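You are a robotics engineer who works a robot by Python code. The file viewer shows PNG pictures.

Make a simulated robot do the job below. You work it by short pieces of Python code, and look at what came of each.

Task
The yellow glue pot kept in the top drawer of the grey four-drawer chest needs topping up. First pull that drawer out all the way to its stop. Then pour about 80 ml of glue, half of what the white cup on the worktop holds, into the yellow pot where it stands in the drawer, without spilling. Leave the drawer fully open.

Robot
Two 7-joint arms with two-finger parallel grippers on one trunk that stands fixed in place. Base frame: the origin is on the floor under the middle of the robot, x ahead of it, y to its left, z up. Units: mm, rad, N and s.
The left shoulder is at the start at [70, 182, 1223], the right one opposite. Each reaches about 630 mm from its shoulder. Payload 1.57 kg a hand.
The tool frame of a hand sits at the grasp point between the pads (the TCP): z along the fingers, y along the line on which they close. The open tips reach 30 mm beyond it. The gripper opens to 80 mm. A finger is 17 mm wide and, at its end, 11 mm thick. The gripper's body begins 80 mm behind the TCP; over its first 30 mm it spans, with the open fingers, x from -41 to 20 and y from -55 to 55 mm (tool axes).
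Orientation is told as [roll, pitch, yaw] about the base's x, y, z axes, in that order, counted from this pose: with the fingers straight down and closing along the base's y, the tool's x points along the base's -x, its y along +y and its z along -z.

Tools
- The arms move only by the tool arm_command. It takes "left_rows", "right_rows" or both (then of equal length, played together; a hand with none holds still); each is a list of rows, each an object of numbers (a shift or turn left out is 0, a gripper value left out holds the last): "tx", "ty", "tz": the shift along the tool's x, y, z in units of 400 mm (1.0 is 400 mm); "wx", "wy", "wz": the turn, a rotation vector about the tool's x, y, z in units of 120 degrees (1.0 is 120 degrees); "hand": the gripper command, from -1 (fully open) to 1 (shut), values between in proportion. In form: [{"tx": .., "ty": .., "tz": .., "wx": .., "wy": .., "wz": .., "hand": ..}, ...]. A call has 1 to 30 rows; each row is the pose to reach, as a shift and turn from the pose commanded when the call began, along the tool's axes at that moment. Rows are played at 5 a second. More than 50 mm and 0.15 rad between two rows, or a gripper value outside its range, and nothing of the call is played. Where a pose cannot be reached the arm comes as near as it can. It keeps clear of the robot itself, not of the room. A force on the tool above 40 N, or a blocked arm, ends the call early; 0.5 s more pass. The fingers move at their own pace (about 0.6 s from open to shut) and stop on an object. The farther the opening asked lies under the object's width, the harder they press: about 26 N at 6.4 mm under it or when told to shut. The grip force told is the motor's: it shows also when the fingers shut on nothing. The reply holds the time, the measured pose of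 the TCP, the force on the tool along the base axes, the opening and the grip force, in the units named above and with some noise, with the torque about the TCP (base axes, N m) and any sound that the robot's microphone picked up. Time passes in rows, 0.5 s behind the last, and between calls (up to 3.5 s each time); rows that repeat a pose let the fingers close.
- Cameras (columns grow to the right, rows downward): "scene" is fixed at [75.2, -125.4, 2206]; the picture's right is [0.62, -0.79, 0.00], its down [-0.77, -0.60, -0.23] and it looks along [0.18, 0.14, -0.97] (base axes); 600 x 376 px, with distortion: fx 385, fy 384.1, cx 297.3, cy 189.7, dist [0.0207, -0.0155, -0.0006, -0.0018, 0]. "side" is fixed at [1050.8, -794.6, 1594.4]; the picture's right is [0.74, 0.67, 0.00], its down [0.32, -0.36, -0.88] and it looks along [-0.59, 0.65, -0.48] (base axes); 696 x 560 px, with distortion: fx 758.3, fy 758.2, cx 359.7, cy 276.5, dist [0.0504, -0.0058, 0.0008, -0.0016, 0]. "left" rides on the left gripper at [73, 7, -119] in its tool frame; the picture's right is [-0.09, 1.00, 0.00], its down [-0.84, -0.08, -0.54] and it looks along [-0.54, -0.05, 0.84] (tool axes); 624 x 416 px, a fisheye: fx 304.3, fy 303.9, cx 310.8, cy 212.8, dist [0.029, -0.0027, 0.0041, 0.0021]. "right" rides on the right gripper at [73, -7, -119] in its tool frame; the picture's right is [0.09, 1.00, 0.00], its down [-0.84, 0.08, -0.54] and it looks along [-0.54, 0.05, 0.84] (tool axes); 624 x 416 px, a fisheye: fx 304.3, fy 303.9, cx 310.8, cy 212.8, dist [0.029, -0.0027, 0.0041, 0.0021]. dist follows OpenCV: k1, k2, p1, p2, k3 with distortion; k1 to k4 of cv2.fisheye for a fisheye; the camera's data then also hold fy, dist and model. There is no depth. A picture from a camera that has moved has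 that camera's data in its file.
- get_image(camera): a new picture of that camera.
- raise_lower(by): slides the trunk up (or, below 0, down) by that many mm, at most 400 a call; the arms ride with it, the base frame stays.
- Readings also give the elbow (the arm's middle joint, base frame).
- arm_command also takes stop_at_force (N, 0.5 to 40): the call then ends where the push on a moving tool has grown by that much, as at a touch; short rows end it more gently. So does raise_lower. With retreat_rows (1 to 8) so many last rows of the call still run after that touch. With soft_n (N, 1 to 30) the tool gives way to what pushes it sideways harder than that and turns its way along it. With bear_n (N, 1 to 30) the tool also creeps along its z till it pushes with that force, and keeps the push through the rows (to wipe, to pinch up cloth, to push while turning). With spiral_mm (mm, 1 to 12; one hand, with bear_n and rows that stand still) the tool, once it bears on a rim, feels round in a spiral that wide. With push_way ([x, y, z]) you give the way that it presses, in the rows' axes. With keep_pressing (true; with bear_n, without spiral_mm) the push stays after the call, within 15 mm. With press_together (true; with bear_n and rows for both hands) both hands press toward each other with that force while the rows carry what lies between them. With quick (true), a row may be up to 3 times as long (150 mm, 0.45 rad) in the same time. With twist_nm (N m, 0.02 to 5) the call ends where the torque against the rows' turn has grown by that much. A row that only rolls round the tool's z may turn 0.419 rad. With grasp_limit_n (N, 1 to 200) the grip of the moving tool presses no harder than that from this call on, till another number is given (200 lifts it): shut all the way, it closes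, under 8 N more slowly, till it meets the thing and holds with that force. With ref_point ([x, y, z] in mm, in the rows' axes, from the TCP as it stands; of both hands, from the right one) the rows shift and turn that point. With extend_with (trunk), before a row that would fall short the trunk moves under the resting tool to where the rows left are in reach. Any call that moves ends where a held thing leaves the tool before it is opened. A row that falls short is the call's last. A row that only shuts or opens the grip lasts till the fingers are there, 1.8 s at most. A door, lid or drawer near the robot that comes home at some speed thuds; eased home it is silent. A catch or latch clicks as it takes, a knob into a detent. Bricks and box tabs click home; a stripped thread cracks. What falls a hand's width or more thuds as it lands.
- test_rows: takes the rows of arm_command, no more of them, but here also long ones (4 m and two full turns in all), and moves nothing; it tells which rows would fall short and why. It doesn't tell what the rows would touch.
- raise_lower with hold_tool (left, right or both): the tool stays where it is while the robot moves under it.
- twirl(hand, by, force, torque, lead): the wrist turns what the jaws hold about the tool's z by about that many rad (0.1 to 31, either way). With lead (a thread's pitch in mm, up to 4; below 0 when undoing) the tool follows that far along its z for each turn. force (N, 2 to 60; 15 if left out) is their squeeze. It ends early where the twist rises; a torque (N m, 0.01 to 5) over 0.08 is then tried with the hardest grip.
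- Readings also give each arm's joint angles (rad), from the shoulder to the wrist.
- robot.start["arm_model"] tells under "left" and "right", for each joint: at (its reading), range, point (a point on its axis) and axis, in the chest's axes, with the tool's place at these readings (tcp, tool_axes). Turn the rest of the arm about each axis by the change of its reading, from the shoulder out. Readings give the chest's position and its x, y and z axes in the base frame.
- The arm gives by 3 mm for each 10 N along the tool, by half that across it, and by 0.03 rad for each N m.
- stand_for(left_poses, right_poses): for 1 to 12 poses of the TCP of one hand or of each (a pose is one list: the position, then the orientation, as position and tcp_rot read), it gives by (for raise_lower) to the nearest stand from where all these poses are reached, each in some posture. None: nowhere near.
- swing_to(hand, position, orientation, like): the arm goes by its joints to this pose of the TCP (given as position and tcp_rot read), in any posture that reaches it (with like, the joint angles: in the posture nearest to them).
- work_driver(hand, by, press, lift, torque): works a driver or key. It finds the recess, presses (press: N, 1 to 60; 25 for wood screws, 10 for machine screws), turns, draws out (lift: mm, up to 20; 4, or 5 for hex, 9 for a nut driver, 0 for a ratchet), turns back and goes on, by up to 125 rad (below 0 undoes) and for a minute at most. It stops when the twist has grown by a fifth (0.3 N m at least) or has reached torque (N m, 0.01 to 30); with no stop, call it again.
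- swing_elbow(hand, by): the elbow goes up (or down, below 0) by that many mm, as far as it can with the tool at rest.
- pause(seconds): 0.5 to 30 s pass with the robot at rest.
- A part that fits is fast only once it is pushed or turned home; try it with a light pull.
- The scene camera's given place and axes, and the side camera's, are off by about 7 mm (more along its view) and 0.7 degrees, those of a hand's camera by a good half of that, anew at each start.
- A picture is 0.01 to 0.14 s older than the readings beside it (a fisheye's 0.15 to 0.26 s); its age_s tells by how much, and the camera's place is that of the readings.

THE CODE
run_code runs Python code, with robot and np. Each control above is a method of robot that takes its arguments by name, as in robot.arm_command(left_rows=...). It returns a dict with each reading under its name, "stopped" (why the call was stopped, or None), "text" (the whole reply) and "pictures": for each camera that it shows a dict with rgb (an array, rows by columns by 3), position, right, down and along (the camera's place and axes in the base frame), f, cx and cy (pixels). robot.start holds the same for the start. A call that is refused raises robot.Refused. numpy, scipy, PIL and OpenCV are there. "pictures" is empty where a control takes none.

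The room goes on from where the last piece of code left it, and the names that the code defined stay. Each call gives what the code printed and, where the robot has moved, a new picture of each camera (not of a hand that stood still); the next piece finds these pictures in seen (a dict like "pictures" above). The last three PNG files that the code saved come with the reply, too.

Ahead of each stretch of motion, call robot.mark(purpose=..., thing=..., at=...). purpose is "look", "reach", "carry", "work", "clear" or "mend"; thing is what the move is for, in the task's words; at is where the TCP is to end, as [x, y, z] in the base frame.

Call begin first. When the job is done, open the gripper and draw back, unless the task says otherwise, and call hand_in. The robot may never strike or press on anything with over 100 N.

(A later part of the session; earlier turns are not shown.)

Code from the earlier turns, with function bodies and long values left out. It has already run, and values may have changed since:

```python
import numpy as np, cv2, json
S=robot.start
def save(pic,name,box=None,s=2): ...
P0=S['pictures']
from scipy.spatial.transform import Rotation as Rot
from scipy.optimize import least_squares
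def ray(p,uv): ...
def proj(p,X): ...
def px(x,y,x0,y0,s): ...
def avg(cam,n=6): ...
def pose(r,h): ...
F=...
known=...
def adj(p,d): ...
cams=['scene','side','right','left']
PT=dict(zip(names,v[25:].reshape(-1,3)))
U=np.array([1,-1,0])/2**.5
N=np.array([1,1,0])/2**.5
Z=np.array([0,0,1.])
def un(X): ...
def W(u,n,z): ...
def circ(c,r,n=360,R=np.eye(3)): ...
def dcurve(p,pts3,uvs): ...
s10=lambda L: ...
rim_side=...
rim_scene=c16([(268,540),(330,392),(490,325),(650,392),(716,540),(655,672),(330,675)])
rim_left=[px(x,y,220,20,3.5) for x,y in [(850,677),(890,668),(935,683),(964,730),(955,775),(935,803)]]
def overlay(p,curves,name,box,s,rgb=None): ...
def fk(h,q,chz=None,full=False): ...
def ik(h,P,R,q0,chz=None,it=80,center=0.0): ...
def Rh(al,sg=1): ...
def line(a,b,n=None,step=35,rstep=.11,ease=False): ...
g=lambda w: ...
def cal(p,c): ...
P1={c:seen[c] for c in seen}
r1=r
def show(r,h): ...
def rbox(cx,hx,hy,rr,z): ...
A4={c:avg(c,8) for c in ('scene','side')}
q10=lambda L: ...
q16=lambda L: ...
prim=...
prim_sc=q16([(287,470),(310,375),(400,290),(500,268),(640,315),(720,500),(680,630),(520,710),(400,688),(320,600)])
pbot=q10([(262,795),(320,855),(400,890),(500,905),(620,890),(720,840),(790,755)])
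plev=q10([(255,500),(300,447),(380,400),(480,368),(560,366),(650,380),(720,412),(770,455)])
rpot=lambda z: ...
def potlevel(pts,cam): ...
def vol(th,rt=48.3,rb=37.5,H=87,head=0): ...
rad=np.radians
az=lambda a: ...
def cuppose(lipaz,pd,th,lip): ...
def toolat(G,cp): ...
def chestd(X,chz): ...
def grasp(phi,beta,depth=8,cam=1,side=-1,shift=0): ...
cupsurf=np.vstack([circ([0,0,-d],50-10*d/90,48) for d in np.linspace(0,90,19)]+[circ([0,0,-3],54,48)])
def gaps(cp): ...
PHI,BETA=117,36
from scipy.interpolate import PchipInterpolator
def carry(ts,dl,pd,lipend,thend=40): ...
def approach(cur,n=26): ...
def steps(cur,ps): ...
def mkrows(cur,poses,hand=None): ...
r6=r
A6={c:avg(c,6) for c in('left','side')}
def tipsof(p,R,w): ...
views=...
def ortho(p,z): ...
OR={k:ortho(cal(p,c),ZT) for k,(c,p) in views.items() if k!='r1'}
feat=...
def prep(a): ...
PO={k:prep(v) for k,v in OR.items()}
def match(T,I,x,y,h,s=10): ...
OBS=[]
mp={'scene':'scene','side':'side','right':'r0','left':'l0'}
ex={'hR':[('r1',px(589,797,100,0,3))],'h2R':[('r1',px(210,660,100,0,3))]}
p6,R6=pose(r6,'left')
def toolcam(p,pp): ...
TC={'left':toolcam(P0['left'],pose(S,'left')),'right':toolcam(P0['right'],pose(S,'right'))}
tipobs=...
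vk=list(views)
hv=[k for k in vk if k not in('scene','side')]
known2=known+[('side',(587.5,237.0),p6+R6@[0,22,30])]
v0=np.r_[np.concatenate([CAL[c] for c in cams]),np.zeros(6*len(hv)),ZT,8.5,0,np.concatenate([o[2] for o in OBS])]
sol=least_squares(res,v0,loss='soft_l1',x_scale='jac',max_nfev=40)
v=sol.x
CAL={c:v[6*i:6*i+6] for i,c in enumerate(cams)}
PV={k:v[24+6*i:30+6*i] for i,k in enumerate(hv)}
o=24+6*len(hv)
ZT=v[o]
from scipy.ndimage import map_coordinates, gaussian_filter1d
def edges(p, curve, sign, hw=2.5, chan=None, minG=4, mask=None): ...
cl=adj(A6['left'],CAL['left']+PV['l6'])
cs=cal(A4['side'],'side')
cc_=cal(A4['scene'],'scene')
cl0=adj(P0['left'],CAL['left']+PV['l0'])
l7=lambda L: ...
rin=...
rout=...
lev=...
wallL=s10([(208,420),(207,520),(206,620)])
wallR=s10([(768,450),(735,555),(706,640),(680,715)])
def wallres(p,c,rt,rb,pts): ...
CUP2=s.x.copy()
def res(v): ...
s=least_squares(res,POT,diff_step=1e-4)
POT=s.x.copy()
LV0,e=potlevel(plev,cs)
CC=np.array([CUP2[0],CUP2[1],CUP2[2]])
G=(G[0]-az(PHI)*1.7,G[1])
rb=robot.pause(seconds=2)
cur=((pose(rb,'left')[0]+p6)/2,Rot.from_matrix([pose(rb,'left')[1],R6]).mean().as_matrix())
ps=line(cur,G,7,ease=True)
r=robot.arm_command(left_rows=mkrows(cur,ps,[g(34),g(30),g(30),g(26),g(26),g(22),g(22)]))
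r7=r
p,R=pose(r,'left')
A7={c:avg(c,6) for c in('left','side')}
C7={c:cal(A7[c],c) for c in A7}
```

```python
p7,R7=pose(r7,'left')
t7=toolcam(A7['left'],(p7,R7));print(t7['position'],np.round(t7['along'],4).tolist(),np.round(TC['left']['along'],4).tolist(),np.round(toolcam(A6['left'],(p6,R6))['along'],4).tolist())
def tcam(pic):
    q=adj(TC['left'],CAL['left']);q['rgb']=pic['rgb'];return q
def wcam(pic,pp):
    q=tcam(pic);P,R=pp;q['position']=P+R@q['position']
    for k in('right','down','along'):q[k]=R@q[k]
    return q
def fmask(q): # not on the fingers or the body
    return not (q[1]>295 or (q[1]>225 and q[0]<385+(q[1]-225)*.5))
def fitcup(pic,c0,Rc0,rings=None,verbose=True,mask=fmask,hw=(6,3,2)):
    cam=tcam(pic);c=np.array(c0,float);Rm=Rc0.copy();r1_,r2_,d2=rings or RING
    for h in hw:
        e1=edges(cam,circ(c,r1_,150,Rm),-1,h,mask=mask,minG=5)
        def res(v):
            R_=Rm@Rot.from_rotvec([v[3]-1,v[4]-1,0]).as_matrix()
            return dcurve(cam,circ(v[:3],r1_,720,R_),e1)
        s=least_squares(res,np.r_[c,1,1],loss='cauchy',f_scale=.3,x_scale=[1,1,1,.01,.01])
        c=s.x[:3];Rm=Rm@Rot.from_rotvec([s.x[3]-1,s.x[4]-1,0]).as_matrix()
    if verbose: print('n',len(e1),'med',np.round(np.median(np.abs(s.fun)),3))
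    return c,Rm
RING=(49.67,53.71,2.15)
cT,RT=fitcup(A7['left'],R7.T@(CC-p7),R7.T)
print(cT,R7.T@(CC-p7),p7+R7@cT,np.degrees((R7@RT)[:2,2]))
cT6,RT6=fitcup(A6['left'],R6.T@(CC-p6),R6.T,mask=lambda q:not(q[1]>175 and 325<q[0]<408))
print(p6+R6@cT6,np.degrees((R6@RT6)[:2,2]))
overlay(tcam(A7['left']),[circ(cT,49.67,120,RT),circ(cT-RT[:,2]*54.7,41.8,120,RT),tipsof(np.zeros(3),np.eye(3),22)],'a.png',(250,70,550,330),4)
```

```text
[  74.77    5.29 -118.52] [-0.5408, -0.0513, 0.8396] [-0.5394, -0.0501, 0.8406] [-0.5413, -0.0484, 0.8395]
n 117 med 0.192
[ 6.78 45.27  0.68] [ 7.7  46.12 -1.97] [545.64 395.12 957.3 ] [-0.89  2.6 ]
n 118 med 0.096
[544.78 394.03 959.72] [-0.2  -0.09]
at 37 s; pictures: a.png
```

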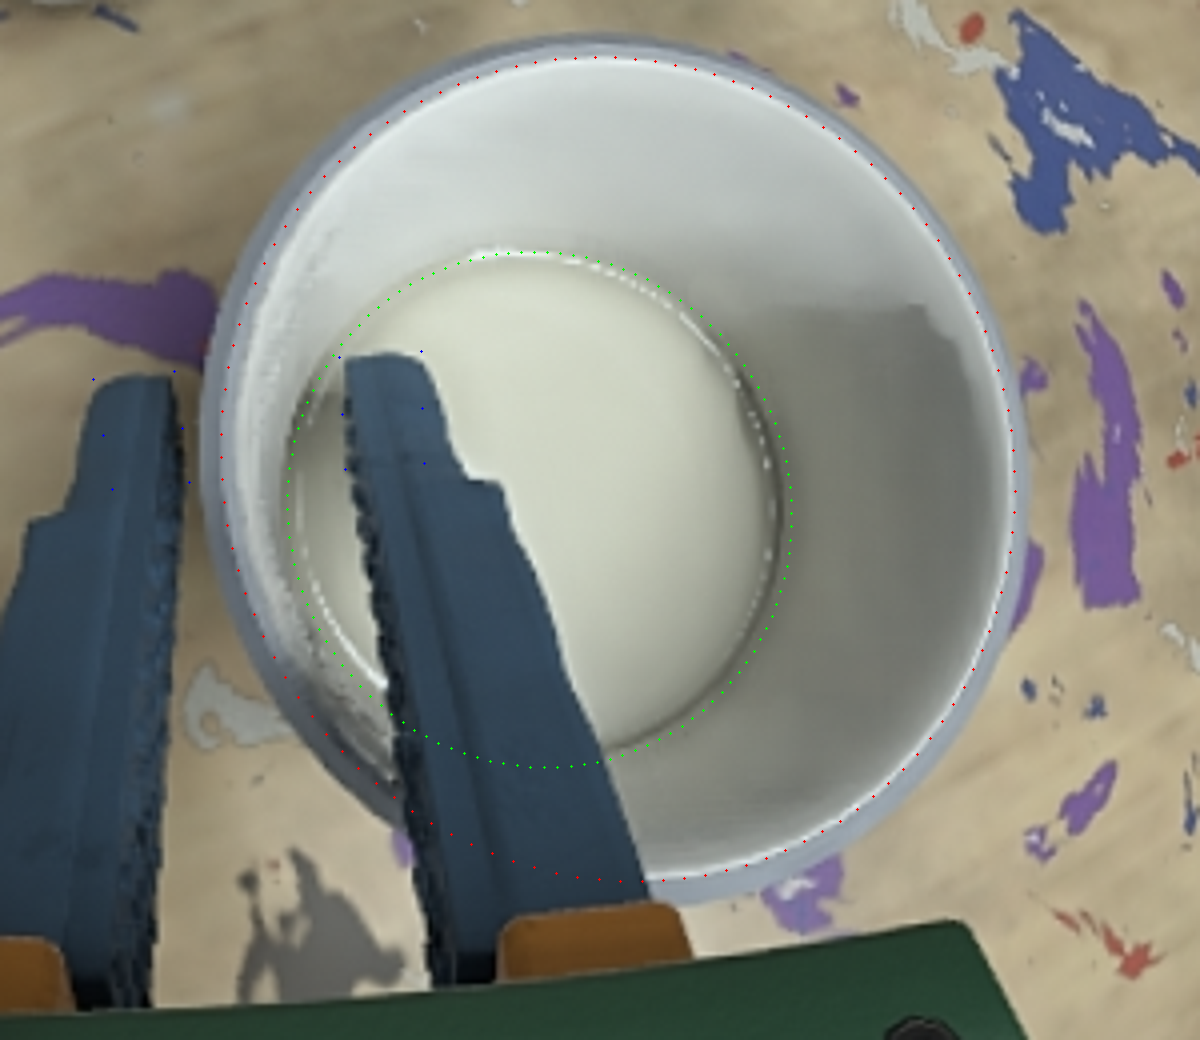

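```python
robot.mark(purpose='reach',thing='white cup',at=G[0].tolist())
r=robot.arm_command(left_rows=[{'hand':g(13)},{'hand':1}]);show(r,'left');r8=r
A8={c:avg(c,6) for c in('left','side')}
overlay(tcam(A8['left']),[circ(cT,49.67,120,RT)],'a.png',(250,70,550,330),4)
overlay(cal(A8['side'],'side'),[circ(CC,49.67,90),circ([CC[0],CC[1],ZT+1],40.5,90)],'b.png',(550,220,650,330),8)
```

```text
stopped None
time_s: 38.0
left_position: [520.9, 432.0, 951.5]
left_tcp_rot: [0.09, 0.625, -2.613]
left_ft_force: [1.3, 0.1, 3.1]
left_mean force: [0.03, 0.27, 0.97]
left_moment: [-0.23, 0.01, 0.07]
left_grip_width: 7.7
left_finger_force: 25.9
left_joint angles: [1.78, 1.004, -1.806, 0.965, -1.672, 0.991, 0.515]
left_elbow: [205.2, 354.8, 1116.9]
left joints allow a turn about the tool's z of: [3.491, -2.443]
chest position: [0.9, -0.6, 1091.2]
un [ 62.86 673.8  951.5 ] F [0.85 0.99 3.1 ]
at 38 s; pictures: scene, left, side, a.png, b.png
```

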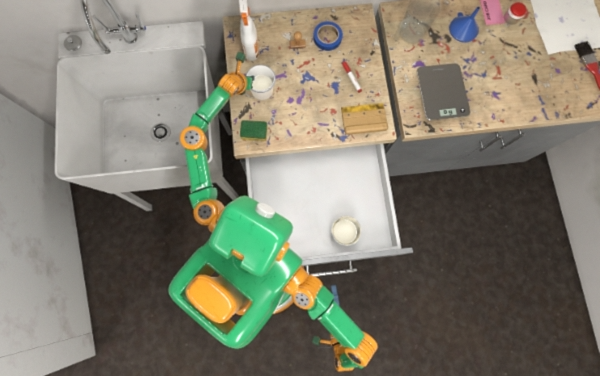

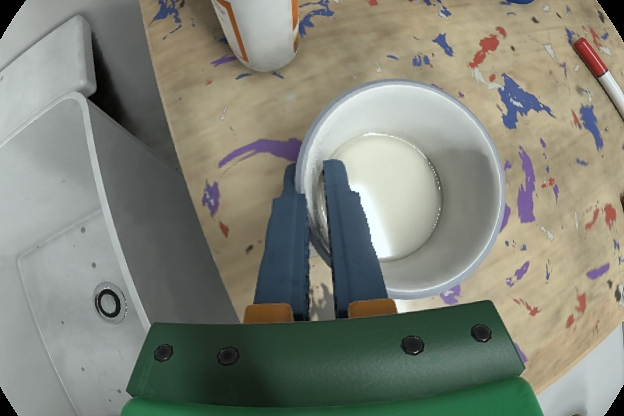

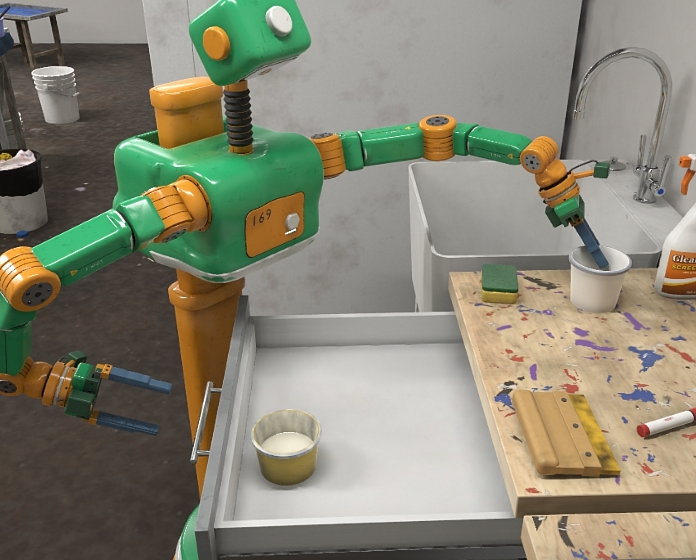

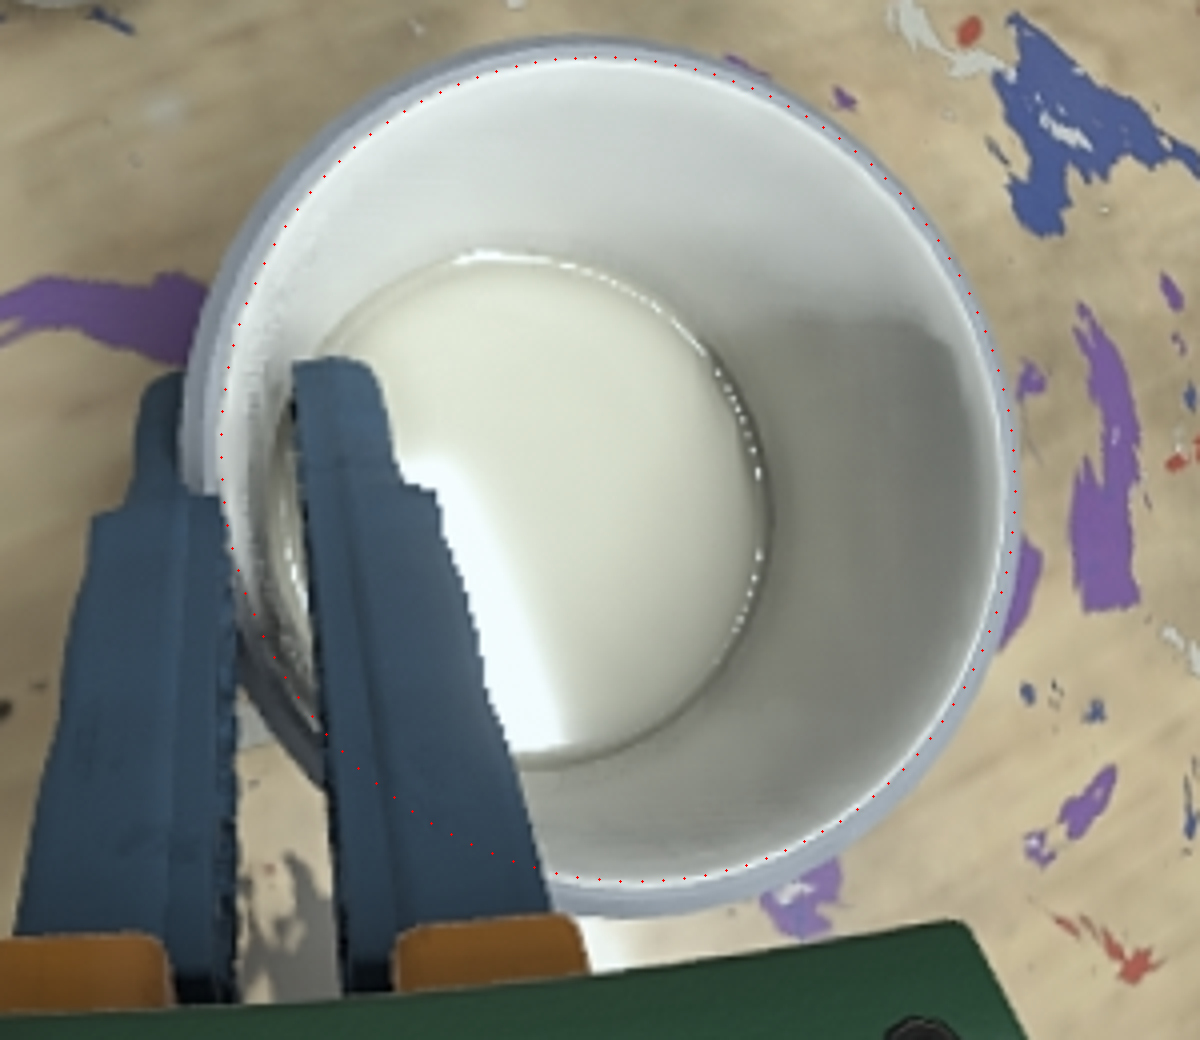

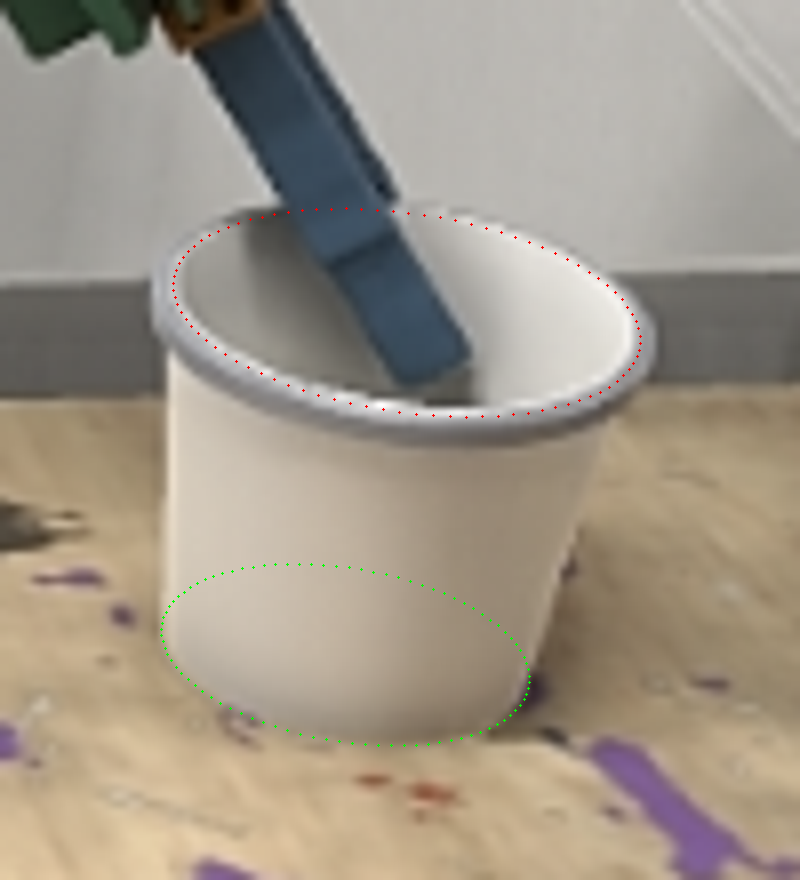

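```python
CMD=G
off=[[0,0,3],[-1,-1,10],[-3,-4,20],[-6,-11,31],[-10,-20,40],[-13,-28,45],[-15,-33,47]]
ps=[(G[0]+np.array(o,float),G[1]) for o in off]
robot.mark(purpose='carry',thing='white cup',at=ps[-1][0].tolist())
r=robot.arm_command(left_rows=mkrows(CMD,ps,1));CMD=ps[-1];show(r,'left');r9a=r
r=robot.pause(seconds=2);show(r,'left');r9=r
A9={c:avg(c,6) for c in('left','side')}
overlay(tcam(A9['left']),[circ(cT,49.67,120,RT)],'a.png',(250,70,550,330),4)
o_=np.array(off[-1])
overlay(cal(A9['side'],'side'),[circ(CC+o_,49.67,90),circ(CC+o_-Z*89,40.5,90)],'b.png',(540,205,640,315),8)
```

```text
stopped None
time_s: 39.7
left_position: [506.3, 400.3, 997.1]
left_tcp_rot: [0.084, 0.624, -2.618]
left_ft_force: [-0.3, -0.8, -1.8]
left_moment: [0.07, 0.04, -0.01]
left_grip_width: 7.3
left_finger_force: 26.0
left_joint angles: [1.943, 1.056, -1.796, 1.21, -1.761, 1.183, 0.681]
left_elbow: [190.5, 361.5, 1133.2]
left joints allow a turn about the tool's z of: [3.665, -2.269]
chest position: [2.4, -0.8, 1090.8]
un [ 74.95 641.06 997.1 ] F [ 0.35 -0.78 -1.8 ]
stopped None
time_s: 41.7
left_position: [506.4, 400.6, 996.8]
left_tcp_rot: [0.084, 0.623, -2.618]
left_ft_force: [-0.5, -0.3, -2.0]
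left_mean force: [-0.13, 0.08, -2.23]
left_moment: [0.1, 0.07, 0.01]
left_grip_width: 7.3
left_finger_force: 25.4
left_joint angles: [1.941, 1.054, -1.796, 1.206, -1.759, 1.182, 0.677]
left_elbow: [190.5, 361.5, 1133.2]
chest position: [2.4, -0.6, 1090.8]
un [ 74.81 641.35 996.8 ] F [-0.14 -0.57 -2.  ]
at 42 s; pictures: scene, left, side, a.png, b.png
```

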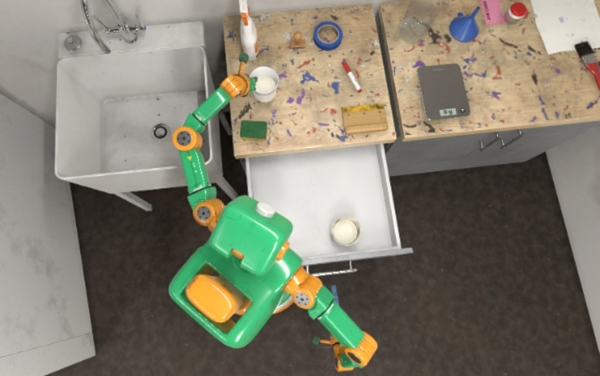

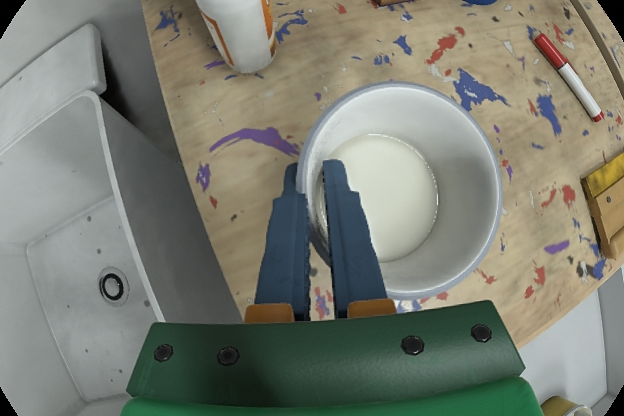

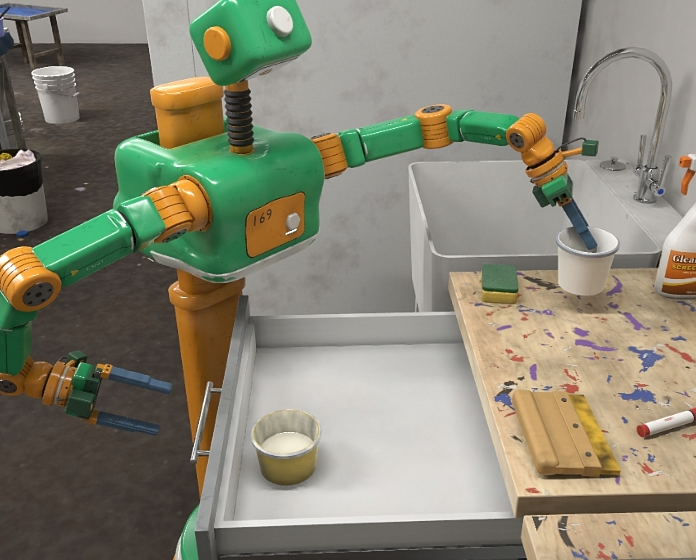

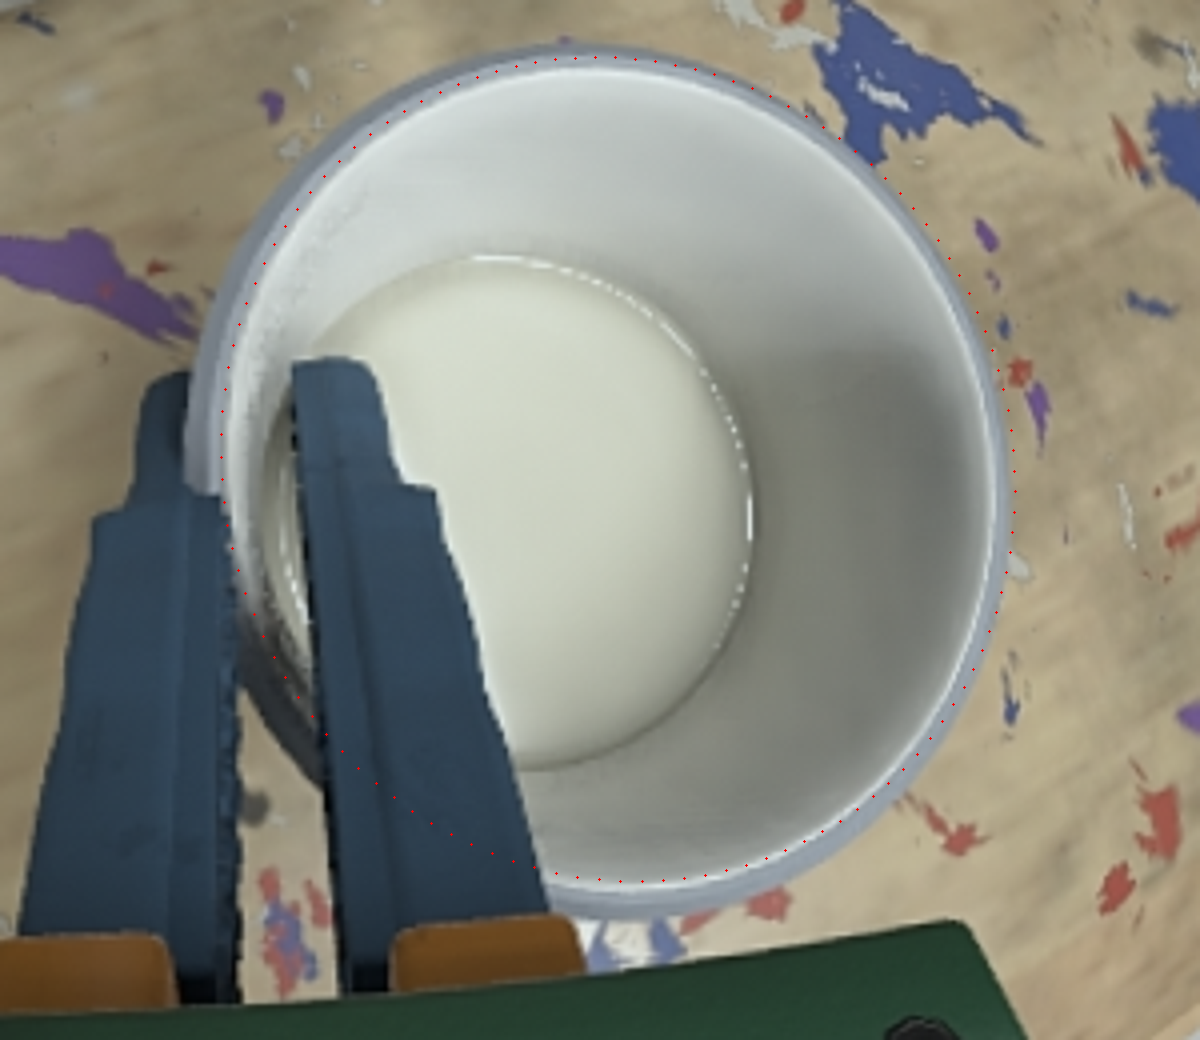

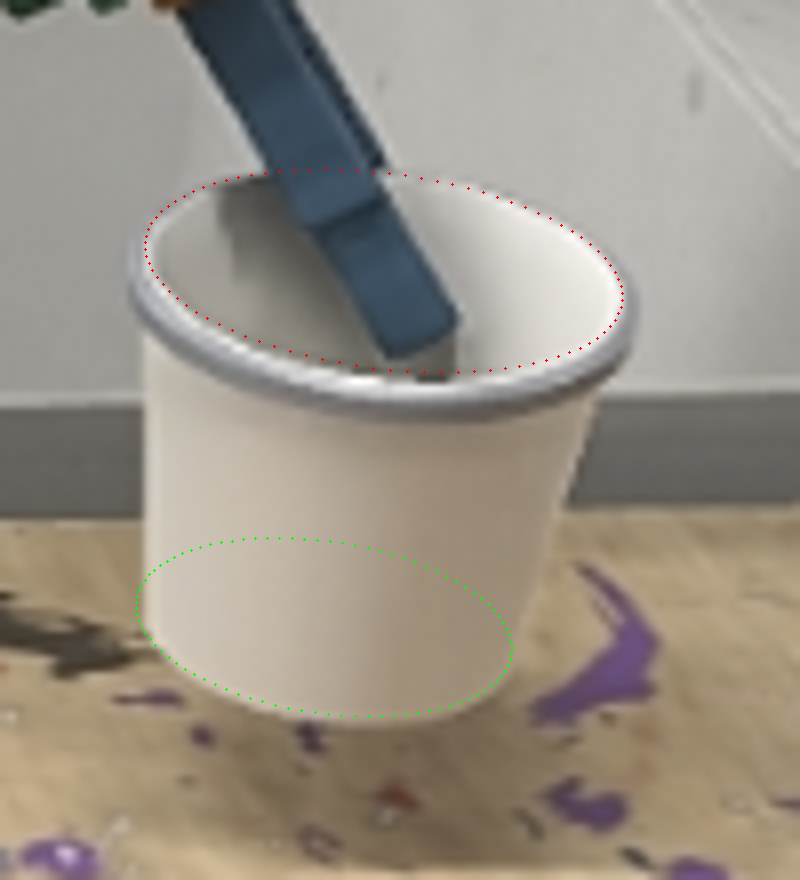

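```python
BR=(-1,0,1)
def lmask(q): return not (q[1]>292 or (q[1]>155 and q[0]<335) or (q[1]>225 and q[0]<392+(q[1]-225)*.45))
def ledges(pic,c,Rm,hw=4,ro=53.71):
    return edges(tcam(pic),circ(c-Rm[:,2]*2.15,ro,200,Rm),-1,hw,chan=BR,mask=lmask,minG=4)
def fitouter(pic,c,Rm,fixtilt=False,ro=53.71):
    c=np.array(c);cam=tcam(pic)
    for hw in(7,3,2):
        e=ledges(pic,c,Rm,hw,ro)
        def res(v):
            R_=Rm@Rot.from_rotvec([v[3]-1,v[4]-1,0]).as_matrix()
            return np.r_[dcurve(cam,circ(v[:3]-100-R_[:,2]*2.15,ro,720,R_),e),(v[3:]-1)*(1e5 if fixtilt else 0)]
        s=least_squares(res,np.r_[c+100,1,1],loss='soft_l1',f_scale=.3,x_scale=[1,1,1,.01,.01]);c=s.x[:3]-100;Rm=Rm@Rot.from_rotvec([s.x[3]-1,s.x[4]-1,0]).as_matrix()
    return c,Rm,e,np.median(np.abs(s.fun))
for nm,pic,pp in(('7',A7['left'],pose(r7,'left')),('8',A8['left'],pose(r8,'left')),('9',A9['left'],pose(r9,'left'))):
    for ft in(True,False):
        c,Rm,e,m=fitouter(pic,R7.T@(CC-p7),pp[1].T,ft)
        print(nm,ft,c,pp[0]+pp[1]@c,np.degrees((pp[1]@Rm)[:2,2]),len(e),round(m,2))
# side view: rim + foot edges, reference at rest against now
def sedges(cam,c,Rm,hw):
    qc=proj(cam,c);qb=proj(cam,c-Rm[:,2]*89)
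    e1=edges(cam,circ(c,49.67,80,Rm),-1,hw,minG=3,mask=lambda q:q[1]>qc[1]-2 or q[0]>qc[0]+8)
    e2=edges(cam,circ(c-Rm[:,2]*5,52.5,80,Rm),-1,hw,chan=BR,minG=2,mask=lambda q:q[1]>qc[1]+8 and abs(q[0]-qc[0])<24)
    return e1,e2
cs9=cal(A9['side'],'side')
def fitside(cam,c,Rm,par=None):
    c=np.array(c)
    for hw in(2.5,1.5):
        e1,e2=sedges(cam,c,Rm,hw)
        def res(v):
            R_=Rm@Rot.from_rotvec([v[3]-1,v[4]-1,0]).as_matrix()
            return np.r_[dcurve(cam,circ(v[:3],49.67,720,R_),e1),dcurve(cam,circ(v[:3]-R_[:,2]*5,52.5,720,R_),e2),(v[:3]-c)@ray(cam,proj(cam,c))[1]*5]
        s=least_squares(res,np.r_[c,1,1],loss='soft_l1',f_scale=.3,x_scale=[1,1,1,.01,.01]);c=s.x[:3];Rm=Rm@Rot.from_rotvec([s.x[3]-1,s.x[4]-1,0]).as_matrix()
    return c,np.degrees(Rm[:2,2]),len(e1),len(e2),np.median(np.abs(s.fun))
print(fitside(cs,CC,np.eye(3)));print(fitside(cal(A7['side'],'side'),CC,np.eye(3)))
p9,R9=pose(r9,'left');print(fitside(cs9,p9+R9@c,Rot.from_rotvec(az(27)*rad(2.5)).as_matrix()))
```

```text
7 True [ 7.18 46.91  0.45] [546.54 393.78 957.83] [ 0. -0.] 121 0.1
7 False [ 7.21 47.01  0.37] [546.57 393.69 957.92] [ 0.11 -0.24] 121 0.09
8 True [ 7.25 44.87 -0.69] [546.1  395.04 959.57] [-0. -0.] 116 0.09
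8 False [ 7.   44.77 -1.25] [545.57 394.9  959.87] [-0.59 -0.64] 118 0.1
9 True [ 5.55 44.61  0.86] [ 531.11  363.45 1002.38] [ 0. -0.] 128 0.42
9 False [ 5.67 45.36 -0.01] [ 531.06  362.65 1003.21] [ 0.48 -2.19] 127 0.09
(array([545.49, 393.72, 958.98]), array([-1.42, -1.73]), 54, 22, np.float64(0.24596211432699389))
(array([545.38, 393.67, 958.99]), array([-1.42, -1.78]), 55, 22, np.float64(0.22518076904175682))
(array([ 529.85,  362.15, 1003.28]), array([-0.65, -4.14]), 52, 22, np.float64(0.2477660547993737))
at 42 s; pictures: none, as the robot has not moved
```

```python
def setgrip(c,axis_t):
    # cup frame in the tool frame: z = cup axis, x = toward the lip
    z=axis_t/np.linalg.norm(axis_t);x=LIPT-z*(LIPT@z);x/=np.linalg.norm(x)
    return np.array(c),np.array([x,np.cross(z,x),z]).T
LIPAZ=PHI+180-8;PD=152
LIPT=G[1].T@az(LIPAZ)
GR=setgrip([5.67,45.36,0],R9.T@np.array([rad(.55),rad(-2.2),1]))
def cupR(yaw,th): return Rot.from_euler('ZY',[rad(yaw),rad(th)]).as_matrix()
def tool_from_cup(c,Rm,gr=None):
    gr=gr or GR;R=Rm@gr[1].T;return c-R@gr[0],R
def cup_from_tool(pp,gr=None):
    gr=gr or GR;return pp[0]+pp[1]@gr[0],pp[1]@gr[1]
def lipz(th): return 797.4+42*np.tan(rad(83.6-th))+15/np.cos(rad(83.6-th))
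def pourcup(th,s0=12):
    Rm=cupR(PD,th);lip=np.array([POT[0],POT[1],lipz(th)])-az(PD)*s0;return lip-Rm[:,0]*49.3,Rm
def wtgap(cp):
    X=cp[0]+cupsurf@cp[1].T;u=X@U;n=X@N
    w=np.hypot(np.maximum(0,419-n),np.maximum(0,X[:,2]-870)).min()
    sp=np.linalg.norm(np.maximum(0,np.maximum(np.array([5,460,0])-np.c_[u,n,X[:,2]],np.c_[u,n,X[:,2]]-np.array([112,542,902]))),axis=1).min()
    return w,sp
c0,Rc0=cup_from_tool(CMD);cend=pourcup(46)[0]
def carry2(ts):
    k=[0,.25,.5,.75,1]
    Cs=PchipInterpolator(k,np.array([c0,[497,225,1006],[442,25,995],[392,-140,945],cend]))
    Y=PchipInterpolator(k,[LIPAZ,255,203,165,PD]);TH=PchipInterpolator(k,[2.3,2.3,5,24,46])
    return [(Cs(t),cupR(float(Y(t)),float(TH(t)))) for t in ts]
t=np.arange(1,31)/30;ts=.45*t+.55*(.5-.5*np.cos(np.pi*t))
cps=carry2(ts);ps=[tool_from_cup(*c) for c in cps]
for c,p_ in zip(cps,ps): print(np.round(un(c[0])),np.round(gaps(c)),np.round(wtgap(c)),round(np.linalg.norm(p_[0]-210*p_[1][:,2]-[70,182,1091])))
rows=mkrows(CMD,ps,1);ww=np.array([[0,0,0]]+[[x[k] for k in('wx','wy','wz')] for x in rows])*rad(120)
print(steps(CMD,ps),np.linalg.norm(np.diff(ww,axis=0),axis=1).max(),robot.test_rows(left_rows=rows)['text'])
print(robot.test_rows(left_rows=mkrows(CMD,ps[1::2]+[tool_from_cup(*pourcup(th)) for th in range(48,72,2)]))['text'])
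print([(th,round(lipz(th)),np.round(gaps(pourcup(th))).tolist()) for th in(46,52,58,64)])
```

```text
[ 123.  625. 1005.] [488. 559. 187.] [43. 47.] 371
[ 127.  617. 1005.] [480. 552. 188.] [44. 40.] 367
[ 133.  608. 1005.] [470. 543. 188.] [44. 33.] 363
[ 140.  597. 1006.] [457. 532. 188.] [44. 26.] 359
[ 148.  584. 1006.] [443. 520. 188.] [44. 21.] 354
[ 157.  569. 1006.] [426. 505. 188.] [44. 19.] 350
[ 168.  552. 1006.] [407. 489. 188.] [44. 21.] 345
[ 179.  533. 1006.] [386. 471. 188.] [44. 29.] 341
[ 192.  511. 1006.] [363. 450. 188.] [44. 41.] 338
[ 206.  487. 1006.] [337. 427. 188.] [44. 55.] 336
[ 223.  458. 1005.] [306. 399. 187.] [43. 71.] 335
[ 241.  427. 1003.] [273. 369. 185.] [42. 92.] 337
[ 260.  394. 1001.] [239. 338. 182.] [ 42. 120.] 341
[278. 361. 998.] [206. 306. 179.] [ 43. 151.] 348
[295. 330. 995.] [176. 277. 176.] [ 57. 182.] 355
[311. 300. 990.] [148. 249. 170.] [ 78. 213.] 363
[328. 270. 983.] [121. 220. 161.] [102. 245.] 369
[344. 240. 973.] [ 96. 192. 151.] [127. 274.] 374
[358. 214. 964.] [ 76. 166. 140.] [150. 299.] 378
[369. 193. 954.] [ 61. 145. 129.] [169. 320.] 381
[376. 178. 945.] [ 50. 129. 120.] [184. 335.] 382
[382. 166. 936.] [ 41. 115. 112.] [195. 347.] 381
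[387. 155. 928.] [ 34. 103. 104.] [206. 358.] 381
[392. 146. 920.] [27. 93. 97.] [215. 368.] 380
[395. 138. 913.] [23. 83. 90.] [223. 377.] 379
[398. 133. 906.] [21. 76. 84.] [229. 383.] 378
[400. 128. 899.] [20. 70. 79.] [233. 388.] 376
[401. 126. 894.] [18. 66. 74.] [236. 391.] 373
[401. 124. 888.] [16. 63. 70.] [237. 393.] 371
[401. 123. 884.] [14. 62. 67.] [238. 393.] 368
(np.float64(41.2), 0.169) 0.16924758971973022 every row is in reach
every row is in reach
[(46, 849, [14.0, 62.0, 67.0]), (52, 841, [14.0, 58.0, 67.0]), (58, 834, [14.0, 55.0, 68.0]), (64, 828, [14.0, 52.0, 71.0])]
at 42 s; pictures: scene, side
```

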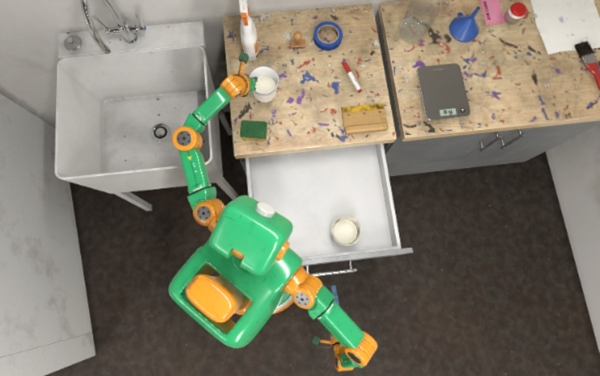

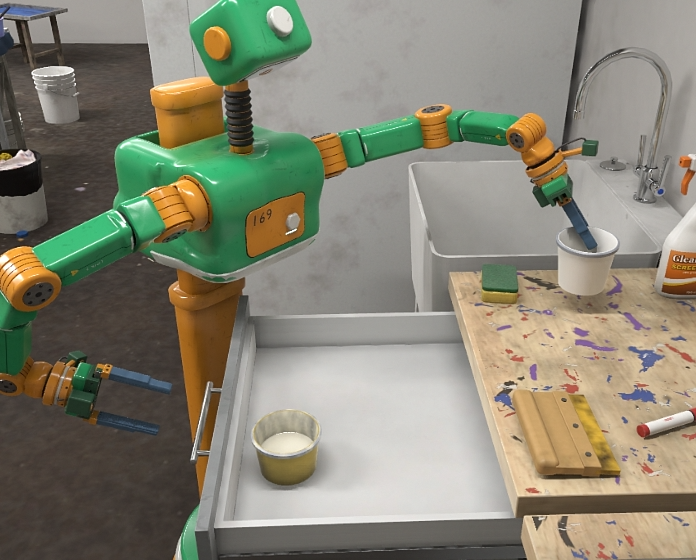

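```python
def resample(f,n,ramp=4):
    tt=np.linspace(0,1,301);P=[tool_from_cup(*c) for c in f(tt)]
    d=np.r_[0,np.cumsum([np.hypot(np.linalg.norm(P[i+1][0]-P[i][0])/40,Rot.from_matrix(P[i][1].T@P[i+1][1]).magnitude()/.15) for i in range(300)])]
    w=np.minimum(1,np.minimum(np.arange(1,n+1)/ramp,np.arange(n,0,-1)/(ramp+2)));s=np.cumsum(w)/w.sum()*d[-1]
    return f(np.interp(s,d,tt))
cend=pourcup(43)[0]
cps=resample(carry2,30);ps=[tool_from_cup(*c) for c in cps]
rows=mkrows(CMD,ps,1);st=steps(CMD,ps);t=robot.test_rows(left_rows=rows)['text'];mg=min(min(min(gaps(c)),min(wtgap(c))) for c in cps);print(st,t,mg)
if t.startswith('every') and st[1]<.145 and mg>12:
    robot.mark(purpose='carry',thing='white cup',at=ps[-1][0].tolist())
    r=robot.arm_command(left_rows=rows);CMD=ps[-1];show(r,'left');r10=r
    p,R=pose(r,'left');print(p-CMD[0],np.degrees(Rot.from_matrix(R@CMD[1].T).as_rotvec()))
```

```text
(np.float64(26.8), 0.108) every row is in reach 17.56252837618813
stopped None
time_s: 48.6
left_position: [412.1, -206.3, 914.5]
left_tcp_rot: [-0.836, 0.556, 0.735]
left_ft_force: [0.8, 0.2, -2.1]
left_moment: [0.02, -0.03, -0.01]
left_grip_width: 7.3
left_finger_force: 26.4
left_joint angles: [1.48, -0.054, -1.719, 1.234, -1.648, 0.438, -0.831]
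left_elbow: [284.0, 148.4, 1070.0]
left joints allow a turn about the tool's z of: [2.094, -4.189]
chest position: [3.2, -2.0, 1091.7]
un [437.27 145.52 914.5 ] F [ 0.42  0.71 -2.1 ]
[ 2.33 -1.46  1.93] [ 0.04  0.3  -0.02]
at 49 s; pictures: scene, left, side
```

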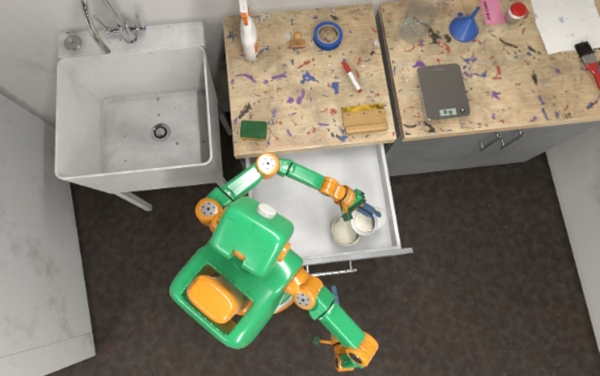

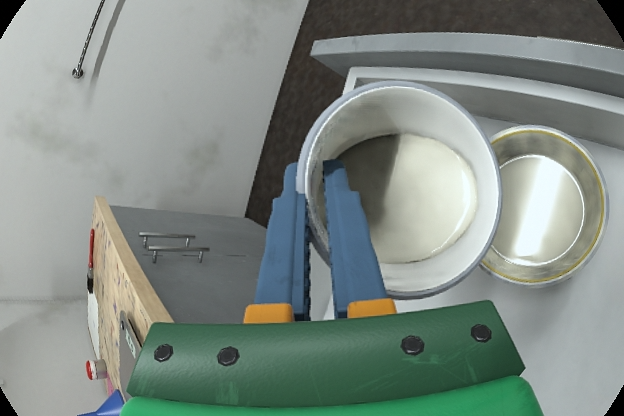

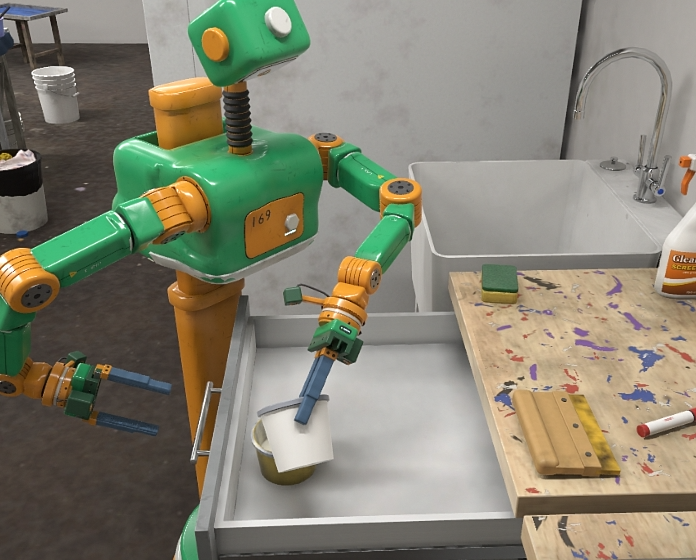

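```python
r=robot.pause(seconds=2);show(r,'left');r11=r
A11={c:avg(c,6) for c in('left',)}
p,R=pose(r,'left');print(p-CMD[0],np.degrees(Rot.from_matrix(R@CMD[1].T).as_rotvec()))
cw,Rw=cup_from_tool((p,R));print('tilt',np.degrees(np.arccos(Rw[2,2])),'lip',cw+Rw[:,0]*49.3)
def liqcurve(cw,Rw,zl,rt=48.3,rb=38.2,H=86.5,n=120):
    out=[]
    for a in np.linspace(0,2*np.pi,n,endpoint=False):
        e=np.array([np.cos(a),np.sin(a),0]);A=cw+Rw@(e*rt);B=cw+Rw@(e*rb-[0,0,H]);t=(zl-A[2])/(B[2]-A[2])
        out.append(A+(B-A)*np.clip(t,0,1))
    return np.array(out)
from scipy.optimize import brentq
def liqz(cw,Rw,V):
    th=np.arccos(Rw[2,2]);h=brentq(lambda h:vol(th,48.3,38.2,86.5,h)-V,-60,30);return cw[2]-48.3*np.sin(th)+h,h
zl,h=liqz(cw,Rw,160);print(zl,h)
wc=wcam(A11['left'],(p,R))
overlay(wc,[circ(cw,49.67,120,Rw),liqcurve(cw,Rw,zl),circ(POT[:3],POT[3],90),circ([POT[0],POT[1],LV0],rpot(LV0),90)],'a.png',(290,70,624,310),4.5)
save(A11['left'],'b.png',(464,110,624,300),7)
```

```text
stopped None
time_s: 54.3
left_position: [412.1, -206.5, 914.5]
left_tcp_rot: [-0.834, 0.555, 0.735]
left_ft_force: [0.2, 0.3, -2.9]
left_mean force: [-0.13, 0.02, -1.98]
left_moment: [0.03, -0.04, -0.02]
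left_grip_width: 7.3
left_finger_force: 26.1
left_joint angles: [1.48, -0.054, -1.719, 1.234, -1.646, 0.438, -0.831]
left_elbow: [284.0, 148.4, 1070.0]
chest position: [3.2, -2.1, 1091.7]
un [437.42 145.38 914.5 ] F [-0.07  0.35 -2.9 ]
[ 2.33 -1.66  1.93] [ 0.16  0.32 -0.08]
tilt 45.645722730510506 lip [ 344.54 -182.78  853.68]
848.6867962784892 -5.712793573429901
at 55 s; pictures: scene, side, a.png, b.png
```

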